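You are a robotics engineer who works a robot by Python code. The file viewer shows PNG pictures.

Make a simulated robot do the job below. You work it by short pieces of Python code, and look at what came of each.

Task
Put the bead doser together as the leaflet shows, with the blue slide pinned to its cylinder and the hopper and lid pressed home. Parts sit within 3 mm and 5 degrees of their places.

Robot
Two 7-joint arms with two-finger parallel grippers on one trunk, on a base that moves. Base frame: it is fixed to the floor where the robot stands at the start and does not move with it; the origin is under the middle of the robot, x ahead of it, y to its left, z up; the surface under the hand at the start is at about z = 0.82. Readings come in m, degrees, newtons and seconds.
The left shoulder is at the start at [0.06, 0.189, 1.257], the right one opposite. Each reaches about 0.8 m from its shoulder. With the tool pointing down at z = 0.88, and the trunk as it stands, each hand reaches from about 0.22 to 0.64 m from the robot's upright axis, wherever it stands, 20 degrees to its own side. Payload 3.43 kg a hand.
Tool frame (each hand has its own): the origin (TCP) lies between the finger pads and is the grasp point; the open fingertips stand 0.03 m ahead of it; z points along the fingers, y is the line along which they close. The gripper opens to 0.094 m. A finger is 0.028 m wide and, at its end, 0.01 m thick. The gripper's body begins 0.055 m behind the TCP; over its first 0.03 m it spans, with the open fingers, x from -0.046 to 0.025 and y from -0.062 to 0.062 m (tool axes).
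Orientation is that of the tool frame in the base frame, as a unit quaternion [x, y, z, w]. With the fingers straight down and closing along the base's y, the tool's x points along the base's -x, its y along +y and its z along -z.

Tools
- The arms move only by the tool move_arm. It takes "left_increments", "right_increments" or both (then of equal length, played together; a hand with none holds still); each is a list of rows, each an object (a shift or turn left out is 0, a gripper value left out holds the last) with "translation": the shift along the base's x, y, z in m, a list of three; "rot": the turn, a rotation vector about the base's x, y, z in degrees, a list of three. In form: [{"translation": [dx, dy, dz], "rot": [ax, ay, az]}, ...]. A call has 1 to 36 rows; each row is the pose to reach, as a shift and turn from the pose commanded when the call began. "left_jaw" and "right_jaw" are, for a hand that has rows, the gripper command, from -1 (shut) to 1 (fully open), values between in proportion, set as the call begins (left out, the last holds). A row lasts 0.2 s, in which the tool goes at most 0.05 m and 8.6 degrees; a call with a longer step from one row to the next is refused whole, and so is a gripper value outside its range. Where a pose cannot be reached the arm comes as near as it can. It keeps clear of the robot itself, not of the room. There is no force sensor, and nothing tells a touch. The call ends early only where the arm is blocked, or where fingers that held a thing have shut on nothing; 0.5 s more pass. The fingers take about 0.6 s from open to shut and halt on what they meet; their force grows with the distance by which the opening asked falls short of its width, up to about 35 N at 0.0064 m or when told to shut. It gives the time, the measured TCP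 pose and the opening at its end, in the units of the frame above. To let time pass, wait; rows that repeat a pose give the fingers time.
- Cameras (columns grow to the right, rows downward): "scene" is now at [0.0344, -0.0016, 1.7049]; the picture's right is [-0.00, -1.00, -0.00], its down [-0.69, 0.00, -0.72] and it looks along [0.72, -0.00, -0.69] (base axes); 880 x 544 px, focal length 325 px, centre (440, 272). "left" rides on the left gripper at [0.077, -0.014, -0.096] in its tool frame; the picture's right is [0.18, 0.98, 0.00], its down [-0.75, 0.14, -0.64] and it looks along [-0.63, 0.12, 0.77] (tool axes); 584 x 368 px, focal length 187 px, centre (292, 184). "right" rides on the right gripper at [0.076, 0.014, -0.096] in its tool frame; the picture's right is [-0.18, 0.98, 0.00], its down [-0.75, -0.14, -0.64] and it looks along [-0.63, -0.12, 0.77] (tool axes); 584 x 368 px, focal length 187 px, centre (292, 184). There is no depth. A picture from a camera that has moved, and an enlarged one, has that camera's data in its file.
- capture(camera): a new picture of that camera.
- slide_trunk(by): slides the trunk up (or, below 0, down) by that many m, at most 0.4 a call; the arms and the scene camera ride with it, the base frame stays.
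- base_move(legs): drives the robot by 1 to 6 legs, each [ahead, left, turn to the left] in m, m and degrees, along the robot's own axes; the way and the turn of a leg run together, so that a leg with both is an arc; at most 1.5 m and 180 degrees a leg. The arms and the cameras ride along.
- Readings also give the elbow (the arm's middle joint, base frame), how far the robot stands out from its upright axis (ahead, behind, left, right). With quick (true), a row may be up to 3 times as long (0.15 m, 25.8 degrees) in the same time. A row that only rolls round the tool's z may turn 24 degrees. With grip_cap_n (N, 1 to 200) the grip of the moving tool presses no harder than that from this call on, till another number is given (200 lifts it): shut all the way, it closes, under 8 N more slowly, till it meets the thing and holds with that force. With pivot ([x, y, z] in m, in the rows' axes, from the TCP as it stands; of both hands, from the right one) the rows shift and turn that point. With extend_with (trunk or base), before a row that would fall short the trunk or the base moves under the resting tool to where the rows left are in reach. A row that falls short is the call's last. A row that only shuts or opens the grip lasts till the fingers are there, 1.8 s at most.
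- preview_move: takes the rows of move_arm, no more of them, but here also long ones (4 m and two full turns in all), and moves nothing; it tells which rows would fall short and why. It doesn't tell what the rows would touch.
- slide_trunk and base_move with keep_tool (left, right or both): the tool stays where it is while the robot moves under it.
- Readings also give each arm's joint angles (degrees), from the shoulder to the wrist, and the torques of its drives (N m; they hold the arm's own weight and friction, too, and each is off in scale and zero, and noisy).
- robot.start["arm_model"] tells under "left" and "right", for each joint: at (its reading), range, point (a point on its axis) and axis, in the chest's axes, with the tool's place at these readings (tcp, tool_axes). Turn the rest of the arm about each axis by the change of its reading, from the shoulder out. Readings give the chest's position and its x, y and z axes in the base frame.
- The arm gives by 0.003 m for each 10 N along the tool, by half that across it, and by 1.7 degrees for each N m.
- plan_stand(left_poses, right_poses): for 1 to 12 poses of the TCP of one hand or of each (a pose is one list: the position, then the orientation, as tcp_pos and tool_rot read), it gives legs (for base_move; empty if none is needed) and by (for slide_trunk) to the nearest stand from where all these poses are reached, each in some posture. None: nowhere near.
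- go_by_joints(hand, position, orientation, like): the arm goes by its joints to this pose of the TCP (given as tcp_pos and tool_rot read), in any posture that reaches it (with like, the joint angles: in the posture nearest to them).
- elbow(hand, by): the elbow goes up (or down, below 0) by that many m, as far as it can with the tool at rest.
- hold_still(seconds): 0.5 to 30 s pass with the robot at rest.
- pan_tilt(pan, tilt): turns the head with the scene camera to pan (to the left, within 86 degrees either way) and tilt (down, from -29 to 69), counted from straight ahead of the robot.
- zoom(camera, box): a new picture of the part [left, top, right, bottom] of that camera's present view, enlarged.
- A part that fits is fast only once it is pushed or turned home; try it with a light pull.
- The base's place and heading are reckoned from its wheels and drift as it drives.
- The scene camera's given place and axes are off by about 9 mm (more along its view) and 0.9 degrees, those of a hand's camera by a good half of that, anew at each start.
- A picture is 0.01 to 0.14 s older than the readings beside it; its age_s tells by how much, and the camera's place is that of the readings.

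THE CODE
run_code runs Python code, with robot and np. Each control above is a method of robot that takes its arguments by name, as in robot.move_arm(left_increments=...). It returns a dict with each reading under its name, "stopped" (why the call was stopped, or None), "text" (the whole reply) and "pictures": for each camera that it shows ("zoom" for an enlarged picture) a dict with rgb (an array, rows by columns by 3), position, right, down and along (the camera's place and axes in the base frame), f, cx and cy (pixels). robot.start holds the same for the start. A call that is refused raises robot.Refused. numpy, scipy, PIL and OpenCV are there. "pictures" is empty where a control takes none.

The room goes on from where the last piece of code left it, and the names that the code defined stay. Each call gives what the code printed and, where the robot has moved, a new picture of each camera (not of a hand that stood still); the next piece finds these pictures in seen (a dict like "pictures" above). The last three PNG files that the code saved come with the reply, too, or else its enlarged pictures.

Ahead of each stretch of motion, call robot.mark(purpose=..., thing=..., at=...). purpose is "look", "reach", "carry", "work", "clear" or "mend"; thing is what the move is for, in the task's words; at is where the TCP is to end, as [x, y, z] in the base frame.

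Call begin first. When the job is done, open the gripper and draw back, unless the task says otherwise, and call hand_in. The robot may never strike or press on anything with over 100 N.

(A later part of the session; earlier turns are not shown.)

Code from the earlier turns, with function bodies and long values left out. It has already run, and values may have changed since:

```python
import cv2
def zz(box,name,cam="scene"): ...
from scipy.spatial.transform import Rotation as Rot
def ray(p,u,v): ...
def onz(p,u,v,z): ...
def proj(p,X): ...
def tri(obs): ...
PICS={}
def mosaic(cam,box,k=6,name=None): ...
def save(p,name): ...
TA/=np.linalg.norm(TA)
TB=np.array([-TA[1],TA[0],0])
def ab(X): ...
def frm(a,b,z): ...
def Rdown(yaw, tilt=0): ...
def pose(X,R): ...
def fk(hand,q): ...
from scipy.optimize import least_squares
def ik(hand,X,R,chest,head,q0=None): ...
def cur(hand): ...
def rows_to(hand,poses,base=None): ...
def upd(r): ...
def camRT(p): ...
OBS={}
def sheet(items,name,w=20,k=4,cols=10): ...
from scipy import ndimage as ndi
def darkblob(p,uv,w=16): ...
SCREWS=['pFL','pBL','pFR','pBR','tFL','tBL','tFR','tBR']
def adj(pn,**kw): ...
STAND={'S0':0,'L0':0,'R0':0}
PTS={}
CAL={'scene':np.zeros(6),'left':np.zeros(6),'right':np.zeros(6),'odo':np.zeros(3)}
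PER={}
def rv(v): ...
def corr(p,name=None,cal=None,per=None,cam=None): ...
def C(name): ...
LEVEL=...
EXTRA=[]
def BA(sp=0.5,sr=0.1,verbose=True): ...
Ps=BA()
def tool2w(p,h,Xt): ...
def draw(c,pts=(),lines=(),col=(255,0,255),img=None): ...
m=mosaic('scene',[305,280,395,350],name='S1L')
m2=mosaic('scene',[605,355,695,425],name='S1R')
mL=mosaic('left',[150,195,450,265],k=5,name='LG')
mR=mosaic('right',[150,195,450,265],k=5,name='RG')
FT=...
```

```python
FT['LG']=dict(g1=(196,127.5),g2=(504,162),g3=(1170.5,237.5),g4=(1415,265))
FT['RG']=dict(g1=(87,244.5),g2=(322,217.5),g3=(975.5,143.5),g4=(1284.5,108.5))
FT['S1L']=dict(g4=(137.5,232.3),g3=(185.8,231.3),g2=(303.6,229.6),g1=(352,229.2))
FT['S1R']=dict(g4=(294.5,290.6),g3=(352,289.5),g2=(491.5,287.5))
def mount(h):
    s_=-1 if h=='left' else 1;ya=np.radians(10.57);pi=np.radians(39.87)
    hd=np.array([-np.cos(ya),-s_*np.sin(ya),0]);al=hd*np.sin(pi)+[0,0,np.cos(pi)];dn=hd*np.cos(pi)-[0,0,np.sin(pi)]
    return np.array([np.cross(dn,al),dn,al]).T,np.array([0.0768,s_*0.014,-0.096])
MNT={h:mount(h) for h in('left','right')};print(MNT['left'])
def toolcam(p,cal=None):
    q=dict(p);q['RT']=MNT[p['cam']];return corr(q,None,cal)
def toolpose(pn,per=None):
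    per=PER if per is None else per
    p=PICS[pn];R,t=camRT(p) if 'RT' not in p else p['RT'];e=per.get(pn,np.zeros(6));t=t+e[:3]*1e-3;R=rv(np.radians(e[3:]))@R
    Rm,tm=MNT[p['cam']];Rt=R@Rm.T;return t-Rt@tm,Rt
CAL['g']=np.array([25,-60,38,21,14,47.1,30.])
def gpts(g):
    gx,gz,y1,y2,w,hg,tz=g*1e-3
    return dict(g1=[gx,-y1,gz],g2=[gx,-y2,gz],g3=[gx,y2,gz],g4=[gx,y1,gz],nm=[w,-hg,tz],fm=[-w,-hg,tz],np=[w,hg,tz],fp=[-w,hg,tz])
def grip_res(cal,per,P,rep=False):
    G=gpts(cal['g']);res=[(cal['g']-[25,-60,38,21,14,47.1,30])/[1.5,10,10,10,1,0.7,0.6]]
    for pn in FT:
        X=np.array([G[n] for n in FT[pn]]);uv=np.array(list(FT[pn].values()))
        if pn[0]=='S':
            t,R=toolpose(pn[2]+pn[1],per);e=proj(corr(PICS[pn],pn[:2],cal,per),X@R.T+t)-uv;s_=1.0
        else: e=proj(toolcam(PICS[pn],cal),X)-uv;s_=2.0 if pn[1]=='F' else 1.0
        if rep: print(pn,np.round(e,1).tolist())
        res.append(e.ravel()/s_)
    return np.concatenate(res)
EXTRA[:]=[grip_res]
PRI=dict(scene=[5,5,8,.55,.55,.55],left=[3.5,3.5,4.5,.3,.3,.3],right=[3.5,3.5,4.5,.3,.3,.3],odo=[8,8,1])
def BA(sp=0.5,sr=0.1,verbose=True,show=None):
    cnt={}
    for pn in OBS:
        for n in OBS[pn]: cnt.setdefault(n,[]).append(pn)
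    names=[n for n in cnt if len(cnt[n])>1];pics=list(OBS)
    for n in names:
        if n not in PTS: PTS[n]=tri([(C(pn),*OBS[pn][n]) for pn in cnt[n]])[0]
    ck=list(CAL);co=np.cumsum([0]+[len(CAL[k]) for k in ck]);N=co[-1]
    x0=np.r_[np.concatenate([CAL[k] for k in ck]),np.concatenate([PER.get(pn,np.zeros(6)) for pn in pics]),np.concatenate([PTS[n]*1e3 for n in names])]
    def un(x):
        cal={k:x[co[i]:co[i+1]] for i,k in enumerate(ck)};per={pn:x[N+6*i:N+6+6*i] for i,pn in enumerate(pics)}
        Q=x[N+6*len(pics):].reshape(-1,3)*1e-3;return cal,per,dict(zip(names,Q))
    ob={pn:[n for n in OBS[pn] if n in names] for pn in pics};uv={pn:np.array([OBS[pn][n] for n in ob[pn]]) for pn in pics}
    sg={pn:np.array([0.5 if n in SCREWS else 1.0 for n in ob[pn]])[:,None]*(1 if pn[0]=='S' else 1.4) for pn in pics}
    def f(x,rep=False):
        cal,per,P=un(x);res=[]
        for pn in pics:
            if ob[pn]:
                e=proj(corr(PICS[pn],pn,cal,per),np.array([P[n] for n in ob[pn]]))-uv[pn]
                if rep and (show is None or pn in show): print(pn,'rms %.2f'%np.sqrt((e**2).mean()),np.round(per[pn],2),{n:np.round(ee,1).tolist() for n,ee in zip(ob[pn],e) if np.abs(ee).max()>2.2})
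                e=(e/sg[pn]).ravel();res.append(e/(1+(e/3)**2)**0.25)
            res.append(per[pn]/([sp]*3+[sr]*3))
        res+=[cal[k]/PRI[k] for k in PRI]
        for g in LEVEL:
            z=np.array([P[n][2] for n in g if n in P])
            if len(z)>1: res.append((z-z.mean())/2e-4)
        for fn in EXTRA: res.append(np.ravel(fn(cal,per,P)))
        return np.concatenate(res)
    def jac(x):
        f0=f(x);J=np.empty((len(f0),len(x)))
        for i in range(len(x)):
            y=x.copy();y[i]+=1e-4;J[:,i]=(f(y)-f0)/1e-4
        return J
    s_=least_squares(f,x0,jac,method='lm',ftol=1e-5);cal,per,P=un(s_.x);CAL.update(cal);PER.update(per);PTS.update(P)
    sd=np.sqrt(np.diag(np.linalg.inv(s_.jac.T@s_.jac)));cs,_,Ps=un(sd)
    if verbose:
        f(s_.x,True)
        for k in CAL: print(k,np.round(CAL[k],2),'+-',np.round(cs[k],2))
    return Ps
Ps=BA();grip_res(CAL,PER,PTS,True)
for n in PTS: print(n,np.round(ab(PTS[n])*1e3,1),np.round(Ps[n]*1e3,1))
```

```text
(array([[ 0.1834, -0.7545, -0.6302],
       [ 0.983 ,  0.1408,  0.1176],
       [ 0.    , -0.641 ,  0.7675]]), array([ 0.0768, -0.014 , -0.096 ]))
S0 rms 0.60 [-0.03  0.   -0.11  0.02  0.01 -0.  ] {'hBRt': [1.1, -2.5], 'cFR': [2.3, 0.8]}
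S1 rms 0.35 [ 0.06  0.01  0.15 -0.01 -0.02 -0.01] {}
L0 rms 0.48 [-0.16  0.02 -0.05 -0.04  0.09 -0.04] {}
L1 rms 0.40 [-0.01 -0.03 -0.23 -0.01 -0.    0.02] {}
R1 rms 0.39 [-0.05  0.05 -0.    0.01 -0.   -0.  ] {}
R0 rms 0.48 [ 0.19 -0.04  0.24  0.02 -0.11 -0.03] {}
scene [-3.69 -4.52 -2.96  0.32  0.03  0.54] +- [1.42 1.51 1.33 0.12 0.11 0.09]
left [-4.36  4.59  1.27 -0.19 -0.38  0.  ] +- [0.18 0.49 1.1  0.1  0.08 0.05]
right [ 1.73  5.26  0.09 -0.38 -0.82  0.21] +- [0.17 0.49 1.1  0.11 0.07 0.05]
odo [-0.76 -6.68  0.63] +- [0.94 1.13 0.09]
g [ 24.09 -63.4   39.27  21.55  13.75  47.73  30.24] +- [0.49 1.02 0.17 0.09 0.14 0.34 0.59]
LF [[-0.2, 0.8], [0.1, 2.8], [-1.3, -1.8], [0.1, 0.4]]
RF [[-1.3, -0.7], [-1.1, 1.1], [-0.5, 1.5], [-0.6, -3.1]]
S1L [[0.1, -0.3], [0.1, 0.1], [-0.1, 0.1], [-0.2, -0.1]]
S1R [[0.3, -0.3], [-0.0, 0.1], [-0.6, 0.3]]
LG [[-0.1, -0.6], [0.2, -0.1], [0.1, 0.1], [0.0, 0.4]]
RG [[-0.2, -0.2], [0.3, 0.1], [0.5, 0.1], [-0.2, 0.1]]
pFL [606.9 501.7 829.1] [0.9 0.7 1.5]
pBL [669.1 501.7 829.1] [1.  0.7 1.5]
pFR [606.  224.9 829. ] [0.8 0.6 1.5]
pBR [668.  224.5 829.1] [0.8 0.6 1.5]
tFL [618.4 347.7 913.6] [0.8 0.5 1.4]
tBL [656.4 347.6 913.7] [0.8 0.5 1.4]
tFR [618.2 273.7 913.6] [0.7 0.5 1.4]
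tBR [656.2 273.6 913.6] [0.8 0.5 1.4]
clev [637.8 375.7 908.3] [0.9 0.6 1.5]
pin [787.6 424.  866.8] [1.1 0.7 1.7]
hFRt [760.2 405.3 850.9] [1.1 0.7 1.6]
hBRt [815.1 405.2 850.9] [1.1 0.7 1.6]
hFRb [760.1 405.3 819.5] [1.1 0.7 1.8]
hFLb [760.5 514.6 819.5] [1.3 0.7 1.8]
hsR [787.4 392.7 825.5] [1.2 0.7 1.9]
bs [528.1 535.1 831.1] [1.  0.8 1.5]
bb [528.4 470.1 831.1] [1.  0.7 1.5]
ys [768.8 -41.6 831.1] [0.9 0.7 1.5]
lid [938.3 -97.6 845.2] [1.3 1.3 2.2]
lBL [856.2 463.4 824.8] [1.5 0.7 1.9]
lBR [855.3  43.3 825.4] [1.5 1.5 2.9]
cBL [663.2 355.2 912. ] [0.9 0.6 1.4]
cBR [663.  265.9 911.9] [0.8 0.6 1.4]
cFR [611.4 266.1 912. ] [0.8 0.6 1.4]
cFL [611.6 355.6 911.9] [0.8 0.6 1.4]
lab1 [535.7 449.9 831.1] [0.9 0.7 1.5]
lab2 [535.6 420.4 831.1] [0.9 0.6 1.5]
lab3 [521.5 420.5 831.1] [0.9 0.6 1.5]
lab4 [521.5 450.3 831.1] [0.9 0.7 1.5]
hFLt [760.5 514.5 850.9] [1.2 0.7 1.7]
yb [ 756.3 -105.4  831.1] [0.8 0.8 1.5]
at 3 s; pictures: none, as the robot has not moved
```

```python
def crop(img,box,k=3,grid=20,gamma=1.0):
    l,t,r,b=[int(v) for v in box];M=np.array([[k,0,-l*k+0.5*k-0.5],[0,k,-t*k+0.5*k-0.5]],float)
    o=cv2.warpAffine(img,M,(int((r-l)*k),int((b-t)*k)),flags=cv2.INTER_CUBIC)
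    if gamma!=1: o=(255*(o/255.)**gamma).astype(np.uint8)
    for x in range((l//grid+1)*grid,r,grid):
        cv2.line(o,(int((x-l)*k),0),(int((x-l)*k),6),(255,255,0),1);cv2.putText(o,str(x),(int((x-l)*k)-12,18),0,0.38,(255,255,0),1)
    for y in range((t//grid+1)*grid,b,grid):
        cv2.line(o,(0,int((y-t)*k)),(6,int((y-t)*k)),(255,255,0),1);cv2.putText(o,str(y),(8,int((y-t)*k)+4),0,0.38,(255,255,0),1)
    return o
def hcat(*a):
    H=max(x.shape[0] for x in a);return np.hstack([np.pad(x,((0,H-x.shape[0]),(0,0),(0,0))) for x in a])
def vcat(*a):
    W=max(x.shape[1] for x in a);return np.vstack([np.pad(x,((0,0),(0,W-x.shape[1]),(0,0))) for x in a])
def F(a,b,z): return frm(a,b,z)*1e-3
def ABm(X): return np.round(ab(X)*1e3,1)
def rect(c,plane,val,r1,r2,k=8,gamma=1.0,grid=10):
    # plane 'z': cols=b (left=+b), rows=a (up=+a); 'a': cols=b, rows=z; 'b': cols=a (right=+a), rows=z
    W=int((r1[1]-r1[0])*k);H=int((r2[1]-r2[0])*k);uu,vv=np.meshgrid((np.arange(W)+.5)/k,(np.arange(H)+.5)/k)
    y=r2[1]-vv;x=r1[1]-uu if plane!='b' else r1[0]+uu;cst=np.full_like(x,val)
    A,B,Z={'z':(y,x,cst),'a':(cst,x,y),'b':(x,cst,y)}[plane]
    X=(A[...,None]*TA+B[...,None]*TB+Z[...,None]*np.array([0,0,1]))*1e-3;uv=(proj(c,X)-0.5).astype(np.float32)
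    o=cv2.remap(c['rgb'],uv[...,0],uv[...,1],cv2.INTER_CUBIC)
    if gamma!=1: o=(255*(o/255.)**gamma).astype(np.uint8)
    xs=range(int(np.ceil(r1[0]/grid))*grid,int(r1[1])+1,grid);ys=range(int(np.ceil(r2[0]/grid))*grid,int(r2[1])+1,grid)
    U=lambda x_:int(((r1[1]-x_) if plane!='b' else (x_-r1[0]))*k)
    for x_ in xs:
        cv2.putText(o,str(x_),(U(x_)-12,12),0,0.4,(255,255,0),1)
        for y_ in ys: cv2.circle(o,(U(x_),int((r2[1]-y_)*k)),1,(255,0,255),-1)
    for y_ in ys: cv2.putText(o,str(y_),(0,int((r2[1]-y_)*k)+4),0,0.4,(255,255,0),1)
    return o
save(vcat(rect(C('S0'),'a',611.5,(210,410),(870,930)),rect(C('L0'),'a',611.5,(210,410),(870,930))),'a.png')
save(hcat(crop(PICS['S0']['rgb'],(600,460,780,630),4),crop(PICS['S1']['rgb'],(710,520,900,730),4)),'b.png')
save(vcat(rect(C('S1'),'z',831.1,(380,560),(500,560)),rect(C('S0'),'a',513.5,(380,560),(810,870))),'c.png')
```

```text
at 3 s; pictures: a.png, b.png, c.png
```

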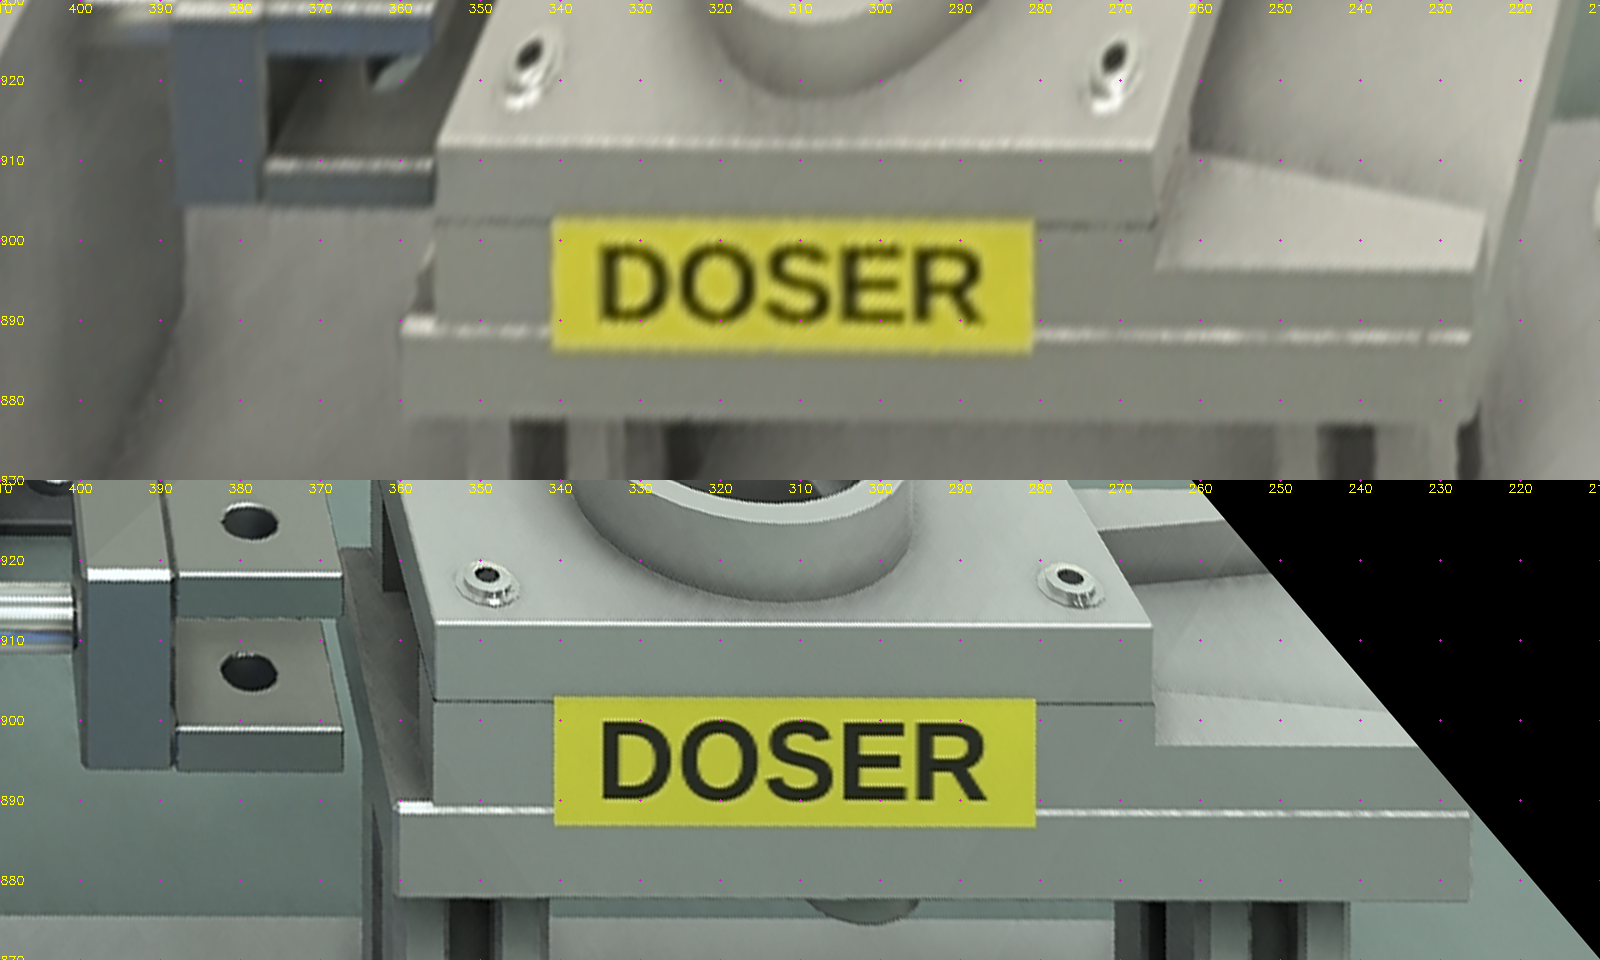

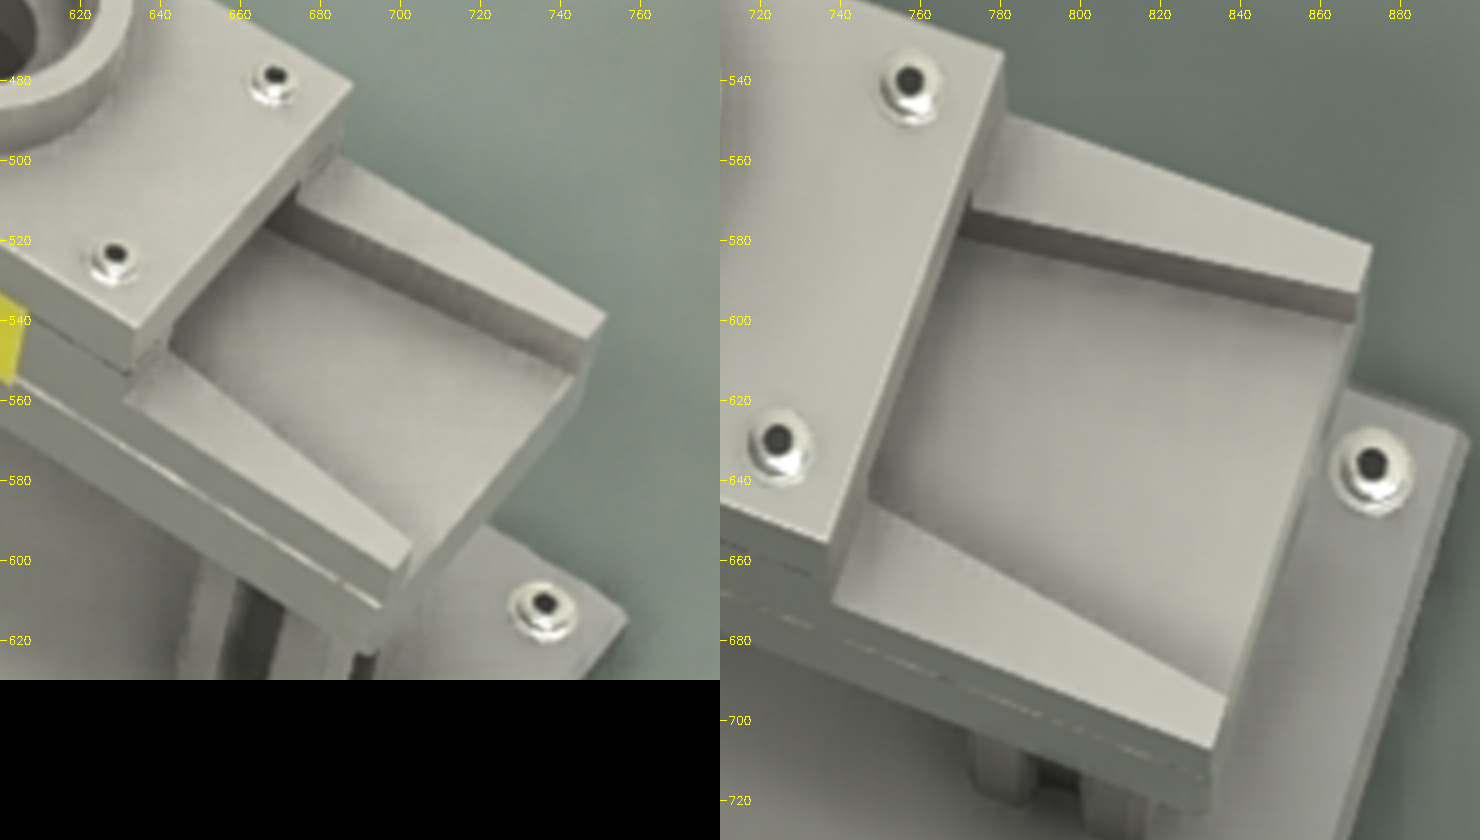

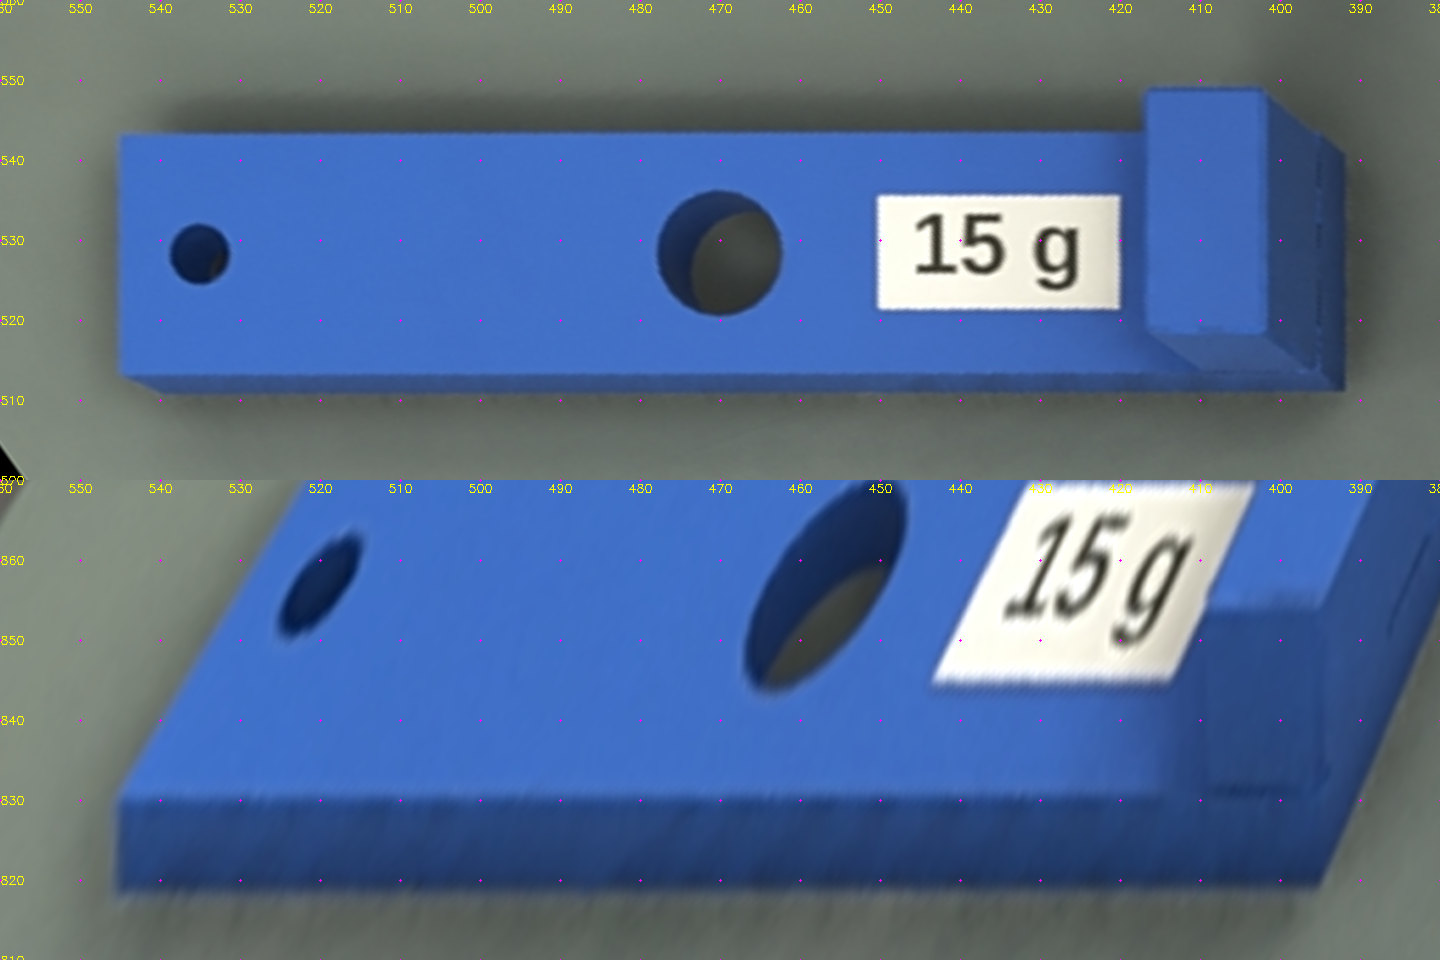

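```python
YAW=float(np.degrees(np.arctan2(TA[1],TA[0])))
def jawv(mm): return float(np.clip(mm/94.2*2-1,-1,1))
def path(pts,rad=0.04):
    pts=[np.array(p_,float) for p_ in pts];out=[pts[0]]
    for i in range(1,len(pts)-1):
        a,b,c=pts[i-1:i+2];la,lc=np.linalg.norm(a-b),np.linalg.norm(c-b)
        r_=rad[i-1] if np.ndim(rad) else rad
        p0=b+(a-b)/la*min(r_,la*(1 if i==1 else .5));p2=b+(c-b)/lc*min(r_,lc*(1 if i==len(pts)-2 else .5))
        out+=[(1-t)**2*p0+2*t*(1-t)*b+t*t*p2 for t in np.linspace(0,1,15)]
    out.append(pts[-1]);out=np.array(out);s_=np.r_[0,np.cumsum(np.linalg.norm(np.diff(out,axis=0),axis=1)+1e-12)]
    return out,s_
def plan(P0,R0,pts,R1=None,v=0.18,w=30,rad=0.04,nmin=2,rspan=(0,1),ramp=0.3):
    R1=R0 if R1 is None else R1
    out,s_=path([P0]+list(pts),rad);dr=(R1*R0.inv()).as_rotvec(degrees=True)
    T=max(s_[-1]/v,np.linalg.norm(dr)/w/(rspan[1]-rspan[0]))/(1-ramp);n=int(np.clip(np.ceil(T/0.2),nmin,36))
    tt=np.linspace(0,1,1001);vel=np.sin(np.clip(np.minimum(tt,1-tt)/ramp,0,1)*np.pi/2)**2 if n>6 else np.clip(np.minimum(tt,1-tt)/ramp,0,1)
    u=np.cumsum(vel);u/=u[-1];u=np.interp(np.arange(1,n+1)/n,tt,u)
    return [dict(translation=[float(np.interp(x*s_[-1],s_,out[:,j])-P0[j]) for j in range(3)],rot=[float(a) for a in dr*np.clip((x-rspan[0])/(rspan[1]-rspan[0]),0,1)]) for x in u]
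LOG=[]
def rerr(R,yaw=0): 
    e=(R*Rdown(YAW+yaw).inv()).as_rotvec(degrees=True);return np.round(ab(e),2)
def send(hand,rows,jaw=None,**kw):
    a={hand+'_increments':rows}
    if jaw is not None: a[hand+'_jaw']=jaw
    r_=upd(robot.move_arm(**a,**kw));LOG.append({k:v for k,v in r_.items() if k!='pictures'})
    P,R=cur(hand)
    print('t',r_['t'],'n',len(rows),'stopped',r_['stopped'],'tcp',ABm(P),'rot',rerr(R),'gap',r_[hand+'_finger_gap'],'\n  q',r_[hand+'_joint angles'],'tq',r_[hand+'_joint torques'],'trunk',r_['trunk travel left (down, up)'])
    extra=[l_ for l_ in r_['text'].split('\n') if l_.split(':')[0] not in robot.start]
    if extra: print(extra)
    return r_
def go(hand,pts,R1=None,jaw=None,frm_=None,cap=None,**kw):
    P0,R0=frm_ or cur(hand)
    return send(hand,plan(P0,R0,pts,R1,**kw),jaw,**({'grip_cap_n':cap} if cap else {}))
def mark(p_,th,X): robot.mark(purpose=p_,thing=th,at=[round(float(v),4) for v in X])
def TP(pn): t,R=toolpose(pn);return t,Rot.from_matrix(R)
mark('reach','blue slide',F(528.5,402.5,863))
r_=go('left',[F(528.5,402.5,960),F(528.5,402.5,910)],Rdown(YAW),jaw=jawv(45),frm_=TP('L1'))
```

```text
t 6.2 n 12 stopped None tcp [527.  401.8 910.5] rot [ 0.07  0.15 -0.08] gap 0.0447 
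  q [-5.0, 38.6, 36.3, 115.7, -0.1, -10.4, -15.8] tq [0.45, -11.4, -4.7, 0.54, -0.04, -0.06, 0.01] trunk [-0.829, 0.161]
["left joints allow a turn about the tool's z of: [150.0, -180.0]"]
at 6 s; pictures: scene, left
```

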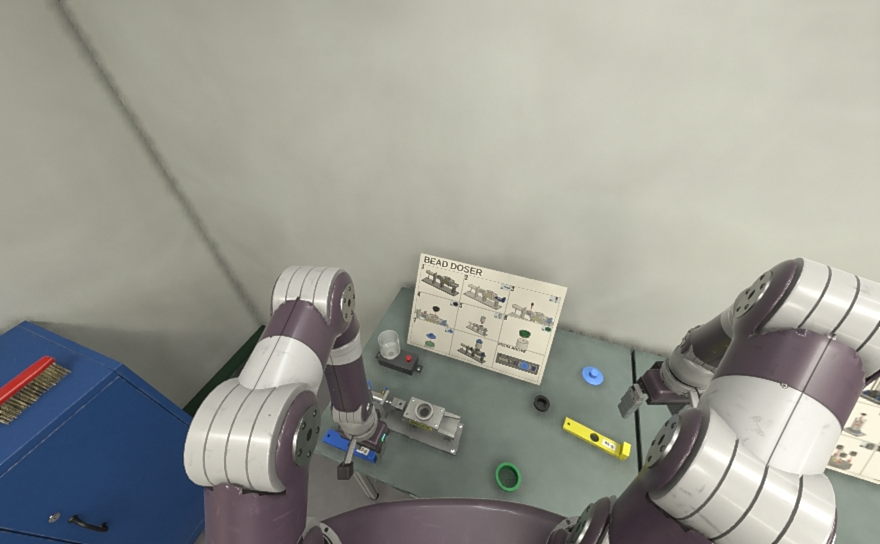

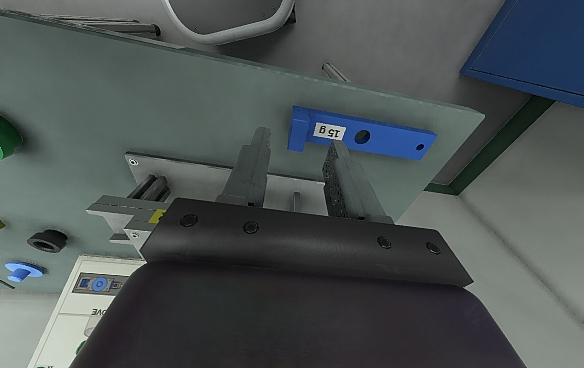

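```python
m=mosaic('left',[0,95,450,295],name='L2');c=C('L2')
t_,R_=TP('L2');print(ABm(t_),rerr(R_))
img=draw(c,list(PTS.values()))
save(img[:,:1200],'a.png');save(img[:600,1400:],'b.png')
m=mosaic('scene',[315,320,640,500],name='S2');print(m['position'],PICS['S1']['position'],m['along'],PICS['S1']['along'])
for n in('pFR','pBR','tFR','tBR','tBL'): print(n,np.round(np.array(darkblob(m,OBS['S1'][n]))-OBS['S1'][n],2))
```

```text
[526.6 401.8 911.4] [-0.12  0.08 -0.08]
[ 0.3485 -0.1046  1.7049] [ 0.3507 -0.1054  1.7049] [ 0.6761 -0.2497 -0.6932] [ 0.6751 -0.2494 -0.6942]
pFR [-0.22 -1.04]
pBR [-0.39 -1.01]
tFR [-0.7  -1.32]
tBR [-0.56 -1.15]
tBL [-0.24 -1.07]
at 6 s; pictures: a.png, b.png
```

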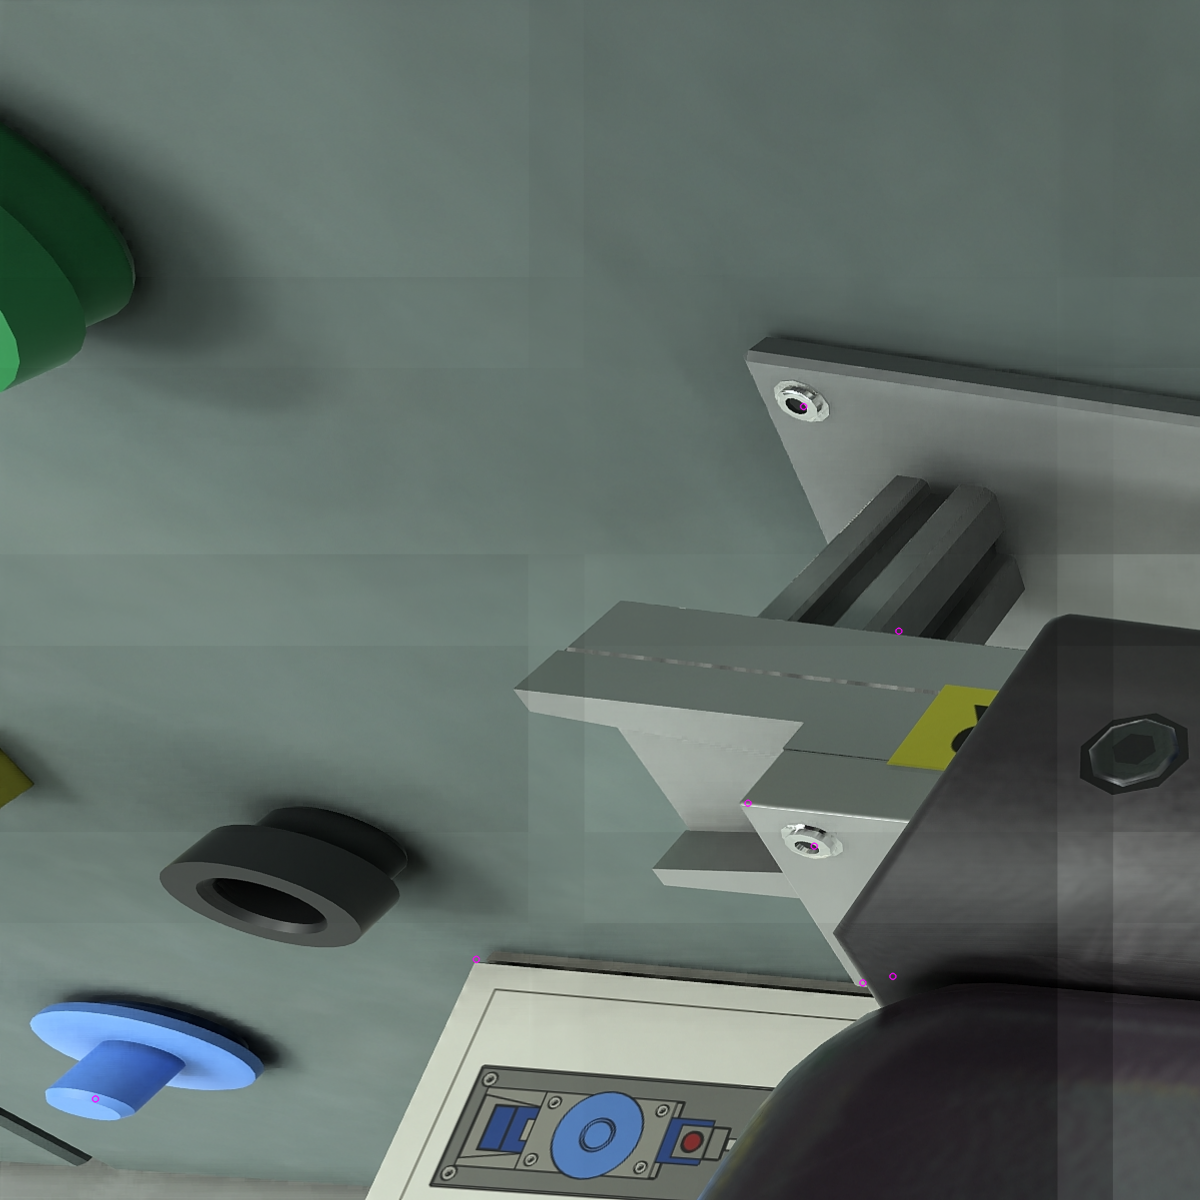

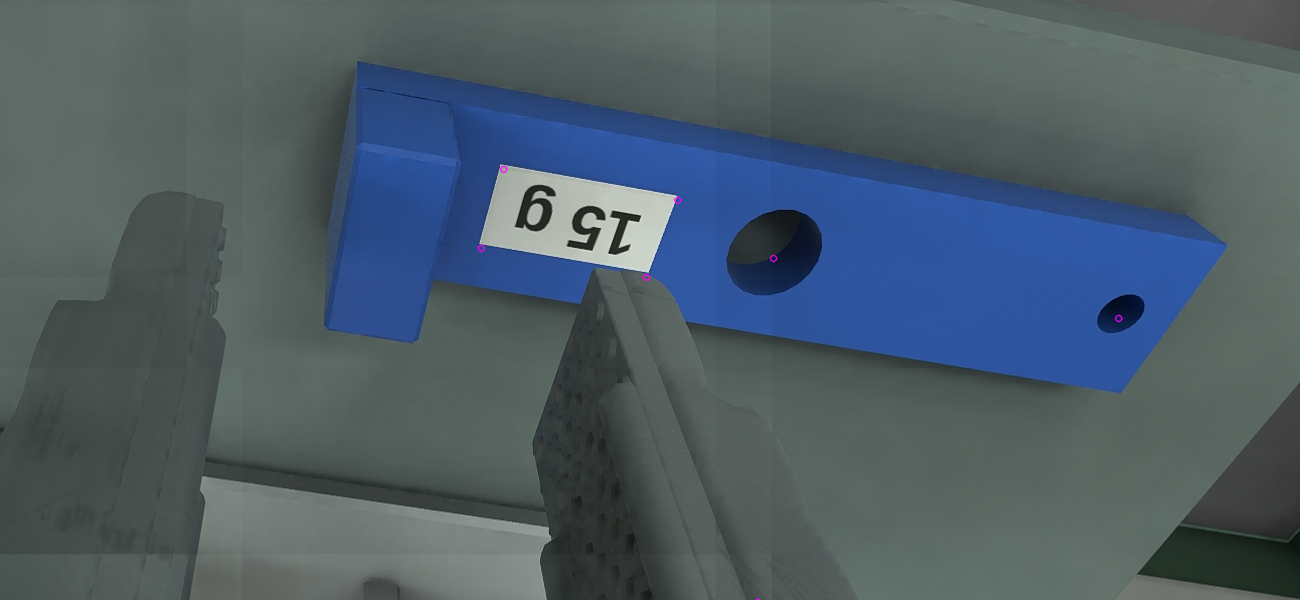

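```python
def subpix(p,uv,ch='gray',w=6):
    u0,v0=max(int(uv[0])-40,0),max(int(uv[1])-40,0)
    im=p['rgb'][v0:v0+81,u0:u0+81].astype(np.float32)
    g={'gray':im.mean(2),'yel':(im[...,0]+im[...,1])/2-im[...,2],'blue':im[...,2]-im[...,0]}[ch]
    c_=np.array([[[uv[0]-u0-.5,uv[1]-v0-.5]]],np.float32)
    cv2.cornerSubPix(np.ascontiguousarray(g,np.float32),c_,(w,w),(1,1),(3,40,0.01));return (float(c_[0,0,0])+u0+.5,float(c_[0,0,1])+v0+.5)
OBS['S0'].update(fFo=(698.5,602.8),fFi=(703.3,596.5),fBi=(747.3,544.5),fBo=(751.8,538.8))
OBS['S1'].update(fFo=(833,707.5),fFi=(836.8,694.8),fBi=(869.8,593),fBo=(873.3,581.5))
OBS['S0']['cFR']=(633.8,542.3);OBS['S0'].pop('hBRt')
OBS['L0'].update(dTL=(494,527),dTR=(227,378),dBR=(284,353),dBL=(535,498))
for n,X in dict(dTL=(611.3,341,902.7),dTR=(611.3,281,902.4),dBR=(611.3,281,886.3),dBL=(611.3,341,886.3)).items():
    OBS['S0'][n]=tuple(proj(C('S0'),F(*X)))
OBS['L2']=dict(fFo=(514,689),fFi=(529,712),fBi=(653,869),fBo=(664,885),cFR=(741,803),tFR=(806.5,847.5),pFR=darkblob(PICS['L2'],(796,405)),dTR=(887,764),dBR=(945,685),lid=(90,1103),lBR=(474,963),bs=(2521,313.5),bb=(2174.5,253.5))
for n,uv in dict(lab3=(1900,165),lab4=(2079,196),lab2=(1880,244)).items(): OBS['L2'][n]=subpix(PICS['L2'],uv)
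Ps=BA(sp=0.8,sr=0.1)
sheet([('L2',n,uv) for n,uv in OBS['L2'].items()]+[(pn,n,OBS[pn][n]) for pn in('L0','S0') for n in('dTL','dTR','dBR','dBL')],'a.png',cols=8)
for n in PTS: print(n,ABm(PTS[n]),end='; ')
t_,R_=TP('L2');print('\ntool',ABm(t_),rerr(R_))
```

```text
S0 rms 0.36 [ 0.02 -0.02 -0.03  0.02  0.   -0.01] {}
S1 rms 0.31 [ 0.09  0.08  0.15 -0.01 -0.01 -0.  ] {}
L0 rms 0.44 [-0.39  0.05 -0.05 -0.06  0.07 -0.03] {}
L1 rms 0.39 [-0.4   0.01 -0.33  0.    0.02  0.05] {}
R1 rms 0.47 [-0.08  0.09  0.07  0.02  0.    0.01] {}
R0 rms 0.47 [ 0.36 -0.09  0.63  0.03 -0.1  -0.02] {}
L2 rms 0.28 [ 0.4  -0.11 -0.44  0.04 -0.03 -0.05] {}
scene [-3.08 -5.32 -2.8   0.25 -0.01  0.53] +- [1.45 1.6  1.54 0.12 0.1  0.09]
left [-4.35  4.78  1.2  -0.12 -0.38  0.02] +- [0.17 0.49 1.08 0.1  0.08 0.05]
right [ 1.7   5.45  0.02 -0.3  -0.81  0.19] +- [0.16 0.49 1.08 0.11 0.07 0.05]
odo [-0.86 -6.69  0.64] +- [1.   1.19 0.09]
g [ 24.05 -63.54  39.25  21.54  13.75  47.77  30.25] +- [0.47 1.   0.17 0.1  0.14 0.33 0.59]
pFL [606.1 501.3 829.4]; pBL [668.3 501.3 829.4]; pFR [605.4 224.6 829.4]; pBR [667.4 224.3 829.4]; tFL [617.9 347.5 913.8]; tBL [655.9 347.3 913.9]; tFR [617.7 273.5 913.8]; tBR [655.7 273.4 913.8]; clev [637.2 375.4 908.5]; pin [786.7 423.7 866.9]; hFRt [759.3 405.  851.2]; hBRt [814.4 405.  851.3]; hFRb [759.2 405.  819.8]; hFLb [759.5 514.3 819.7]; hsR [786.5 392.4 825.8]; bs [527.4 534.6 831.4]; bb [527.6 469.8 831.4]; ys [768.3 -41.6 831.4]; lid [937.5 -97.5 845.5]; lBL [855.3 463.2 824.9]; lBR [854.9  43.4 825.4]; cBL [662.7 354.9 912. ]; cBR [662.6 265.6 912. ]; cFR [611.1 265.7 911.9]; cFL [611.2 355.4 911.9]; lab1 [535.  449.6 831.4]; lab2 [534.9 420.  831.5]; lab3 [520.9 420.1 831.4]; lab4 [520.8 450.  831.4]; hFLt [759.5 514.1 851.2]; yb [ 755.8 -105.4  831.4]; fFo [610.5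 225.4 897.2]; fFi [615.3 225.5 897.6]; fBi [657.8 225.2 897.2]; fBo [662.5 225.2 897.4]; dTL [611.  340.9 902.5]; dTR [610.3 280.7 903.2]; dBR [610.3 280.6 887.5]; dBL [610.1 340.4 887.7]; 
tool [527.  402.  910.9] [-0.07  0.09 -0.13]
at 6 s; pictures: a.png
```

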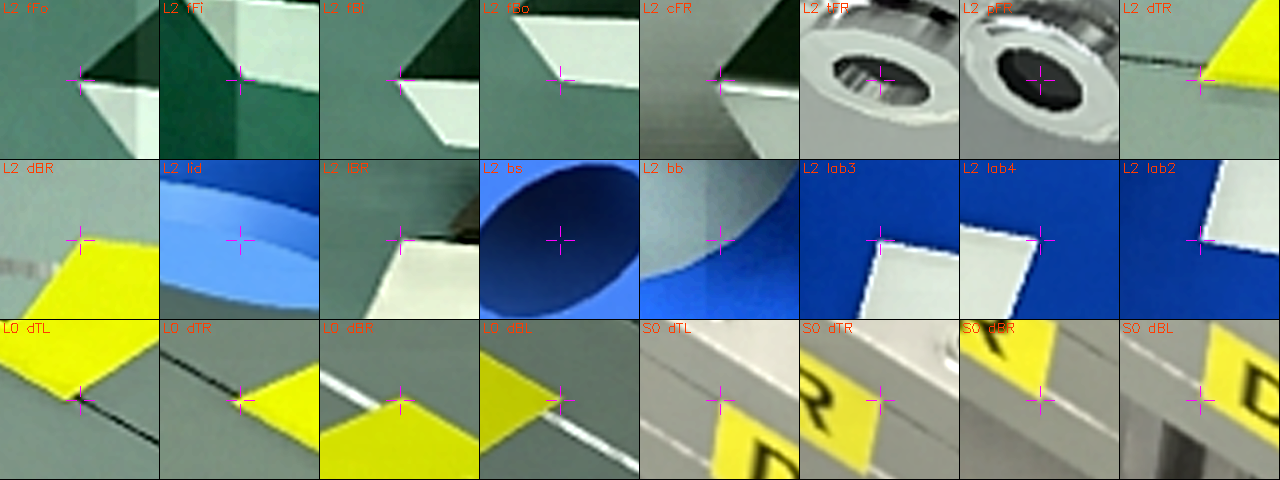

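```python
adj('L0',dTL=(-3.2,0));adj('S0',dTL=(-.3,2),dTR=(0,0),dBR=(0,-.5),dBL=(0,0))
mark('reach','blue slide',F(527.9,402.2,863.5))
r_=go('left',[F(527.9,402.2,863.5)],Rdown(YAW+0.2),jaw=jawv(32),frm_=TP('L2'),v=0.08)
def grip(hand,jaw,cap=None): return send(hand,[dict(translation=[0,0,0])],jaw,**({'grip_cap_n':cap} if cap else {}))
r_=grip('left',-1)
m=mosaic('left',[200,90,530,230],k=5,name='L3');save(m,'a.png')
```

```text
t 7.5 n 5 stopped None tcp [527.7 401.9 863.6] rot [0.21 0.08 0.43] gap 0.032 
  q [-5.0, 47.6, 38.5, 108.1, 0.5, -14.3, -15.9] tq [-0.09, -11.69, -3.88, 0.91, -0.18, -0.21, 0.06] trunk [-0.829, 0.161]
["left joints allow a turn about the tool's z of: [150.0, -180.0]"]
t 8.1 n 1 stopped None tcp [527.5 402.2 863.9] rot [0.07 0.15 0.43] gap 0.0141 
  q [-4.9, 47.6, 38.5, 108.1, 0.5, -14.2, -15.9] tq [-0.04, -11.37, -4.05, 0.66, -0.15, -0.15, 0.12] trunk [-0.829, 0.161]
["left joints allow a turn about the tool's z of: [150.0, -180.0]"]
at 8 s; pictures: scene, left, a.png
```

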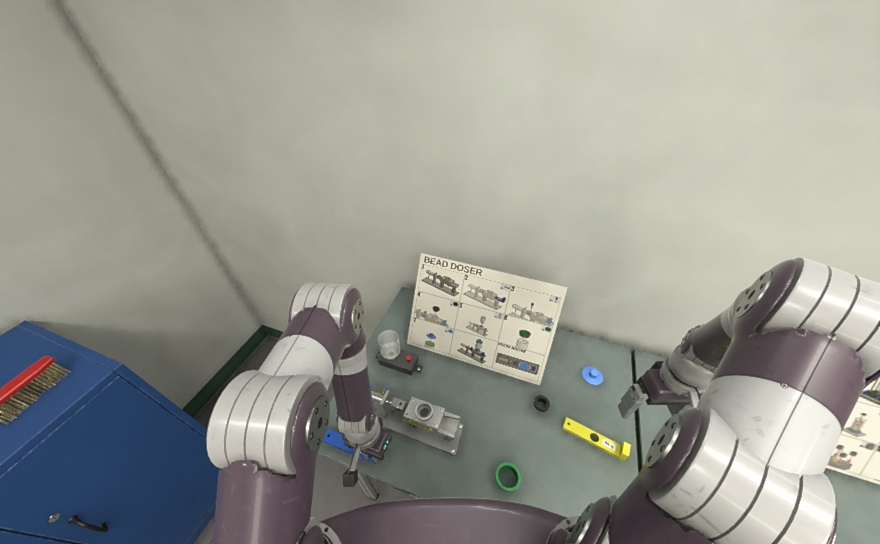

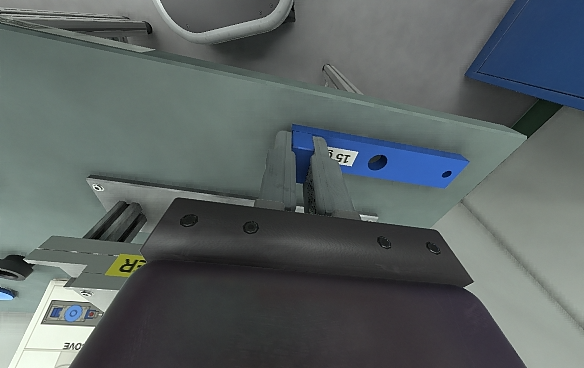

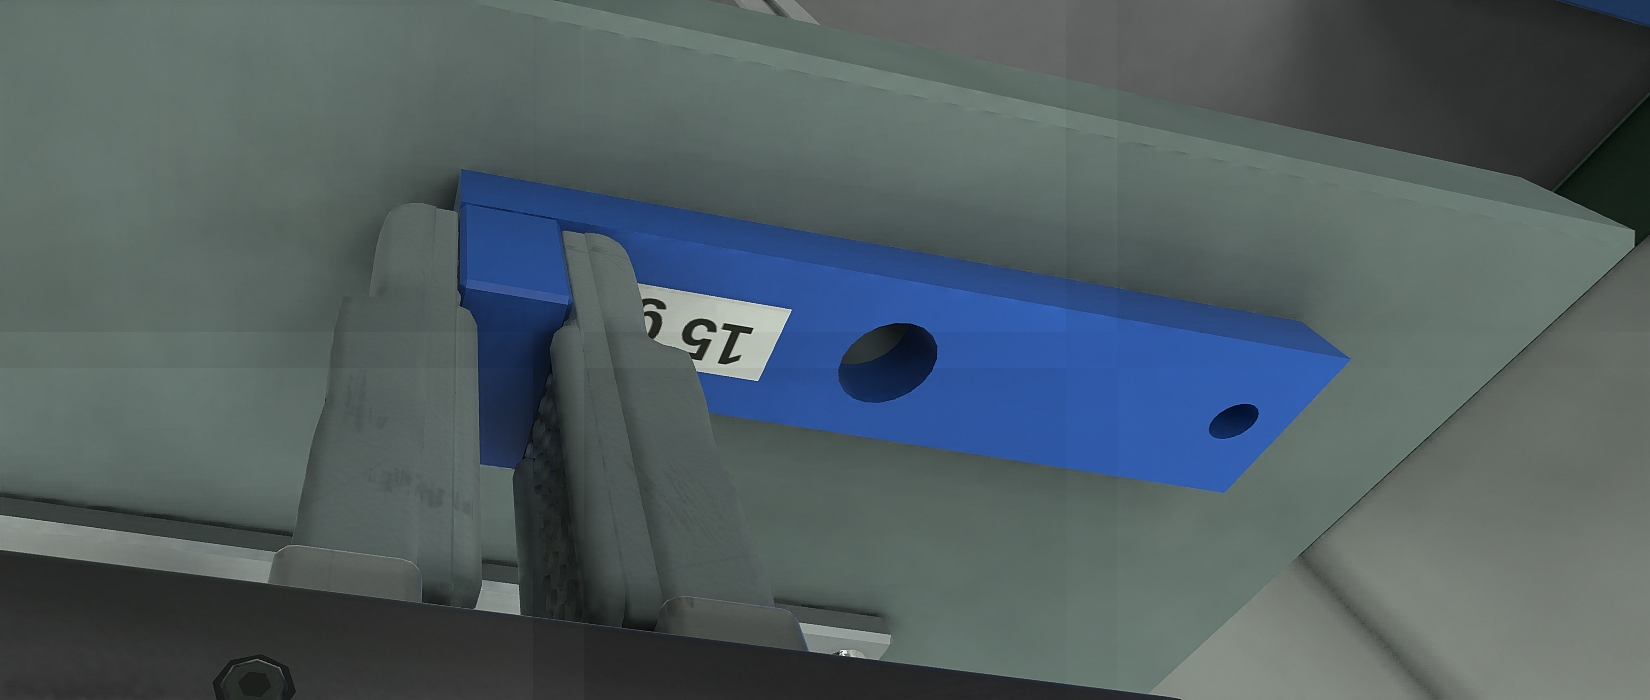

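```python
mark('carry','blue slide',F(636.3,97,939))
r_=go('left',[F(528,402,920),F(545,97,960),F(636.3,97,958),F(636.3,97,939)],Rdown(YAW-0.15),rad=[0.045,0.07,0.015],v=0.2)
m=mosaic('left',[270,110,584,260],k=6,name='L4');save(draw(C('L4'),list(PTS.values())),'a.png')
```

```text
t 10.4 n 16 stopped None tcp [538.3 217.8 944.7] rot [-0.07 -0.15 -0.08] gap 0.014 
  q [-46.1, 33.1, 33.5, 114.8, 3.4, -1.5, 21.9] tq [-0.5, -11.12, -5.58, -1.21, -0.03, -0.04, 0.01] trunk [-0.829, 0.161]
["left hand out of reach, approached as far as the arm can: row 9 (row 9: the arm would meet the robot's body; short by 0.027 m and 0.0 degrees)", "left joints allow a turn about the tool's z of: [360.0, -310.0]"]
at 10 s; pictures: scene, left, a.png
```

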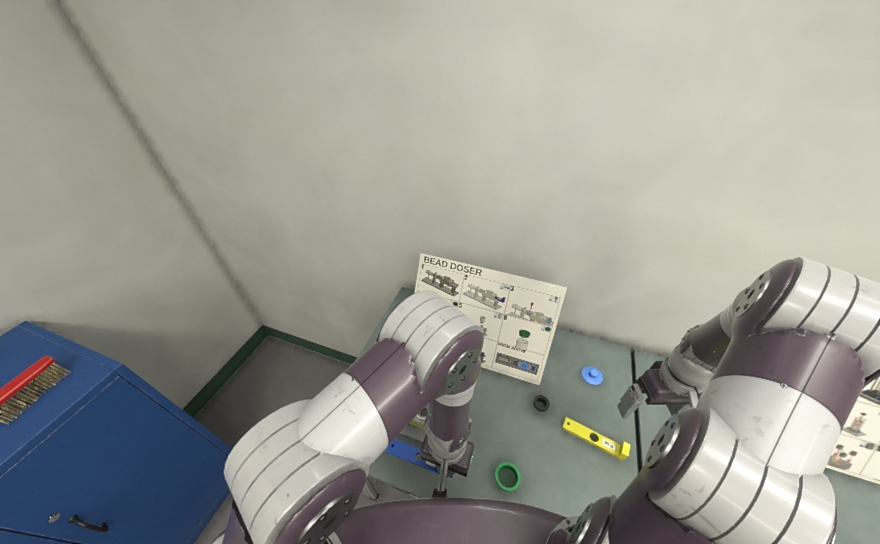

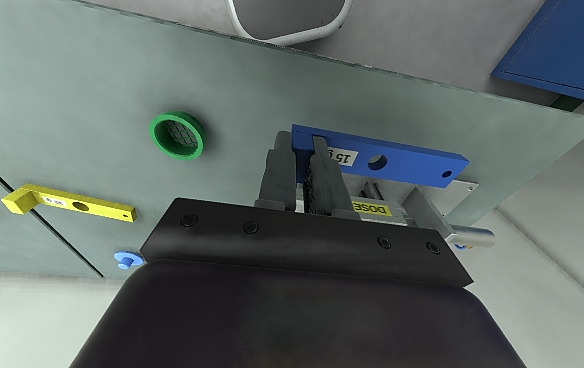

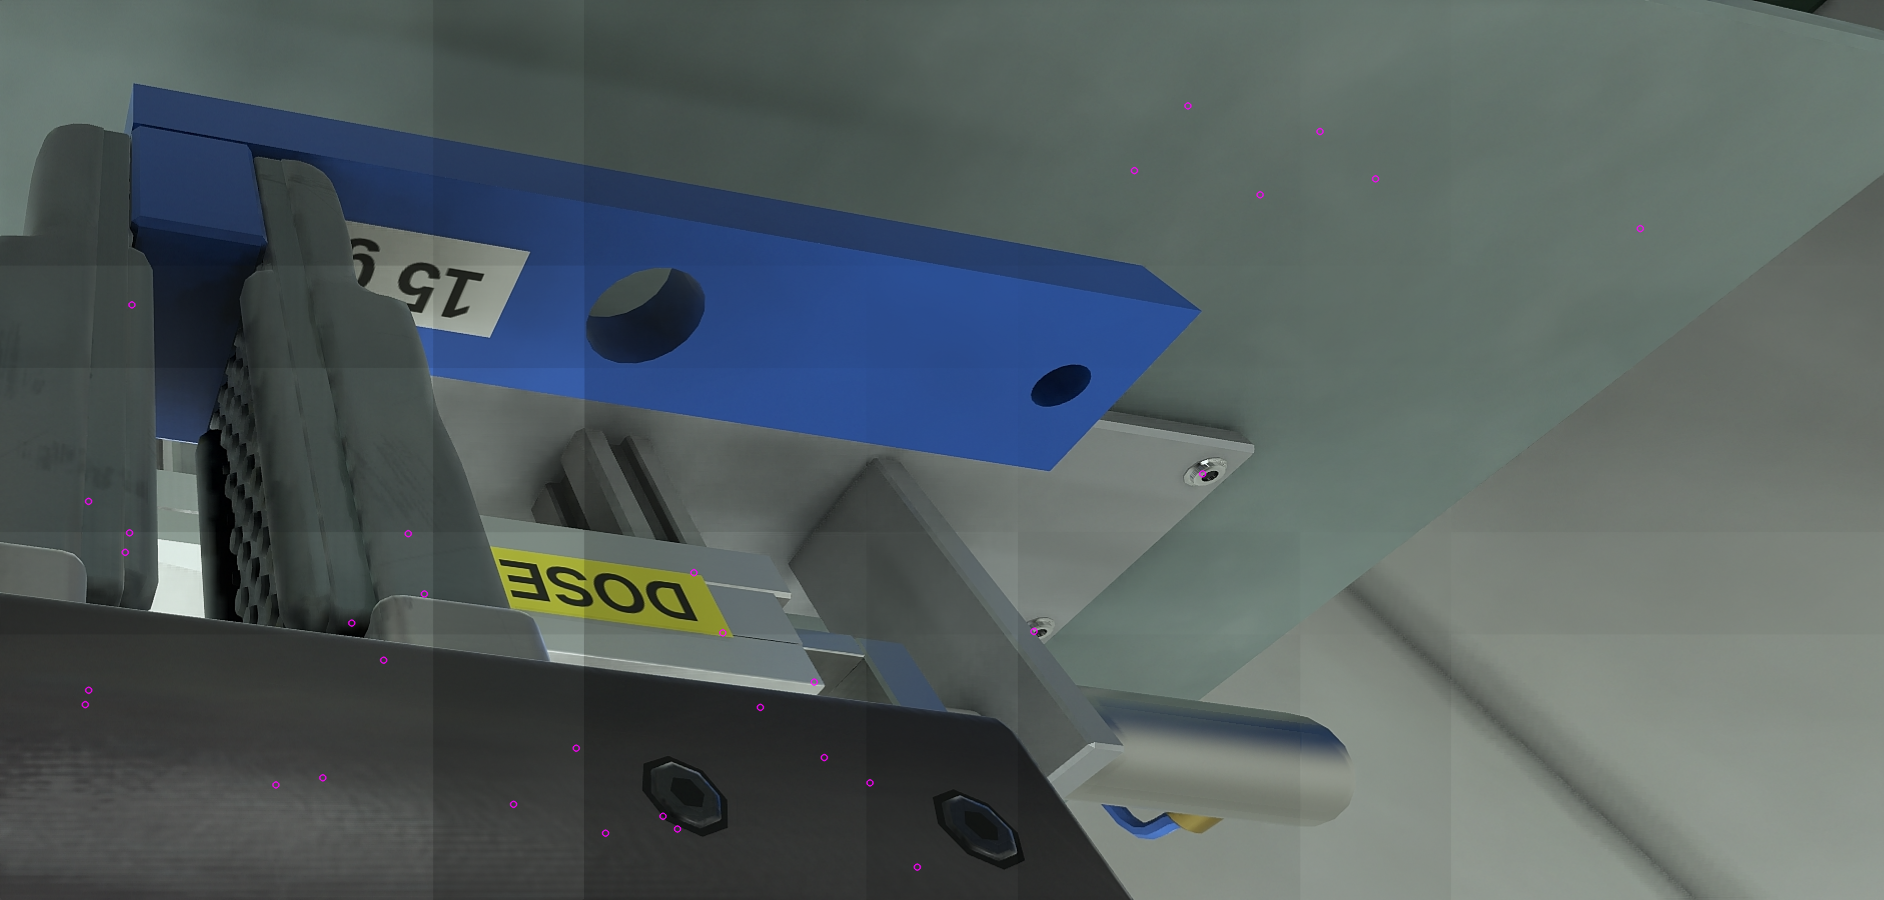

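```python
m=mosaic('left',[90,95,240,280],k=6,name='L4b')
def go(hand,pts,R1=None,jaw=None,frm_=None,cap=None,**kw):
    P0,R0=frm_ or cur(hand);rows=plan(P0,R0,pts,R1,**kw)
    pv=robot.preview_move(**{hand+'_increments':rows})['text']
    if not pv.startswith('every row is in reach'): raise RuntimeError(pv)
    return send(hand,rows,jaw,**({'grip_cap_n':cap} if cap else {}))
mark('carry','blue slide',F(636.3,97,939))
r_=go('left',[F(585,150,966),F(636.3,97,962),F(636.3,97,939)],Rdown(YAW-0.15),rad=[0.04,0.018],v=0.15)
m=mosaic('left',[270,110,584,260],k=6,name='L5');save(draw(C('L5'),list(PTS.values())),'a.png')
```

```text
Traceback (most recent call last):
  File "code23", line 9, in <module>
    r_=go('left',[F(585,150,966),F(636.3,97,962),F(636.3,97,939)],Rdown(YAW-0.15),rad=[0.04,0.018],v=0.15)
  File "code23", line 6, in go
    if not pv.startswith('every row is in reach'): raise RuntimeError(pv)
                                                   ^^^^^^^^^^^^^^^^^^^^^^
RuntimeError: left hand would fall short: row 2, 3, 4 (row 2: the arm would meet the robot's body; short by 0.014 m and 0.0 degrees; another posture of the arm reaches the last pose; with extend_with the robot looks for a place from which the rows are in reach)
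at 10 s; pictures: scene, 165_zoom.png, 166_zoom.png, 167_zoom.png
```

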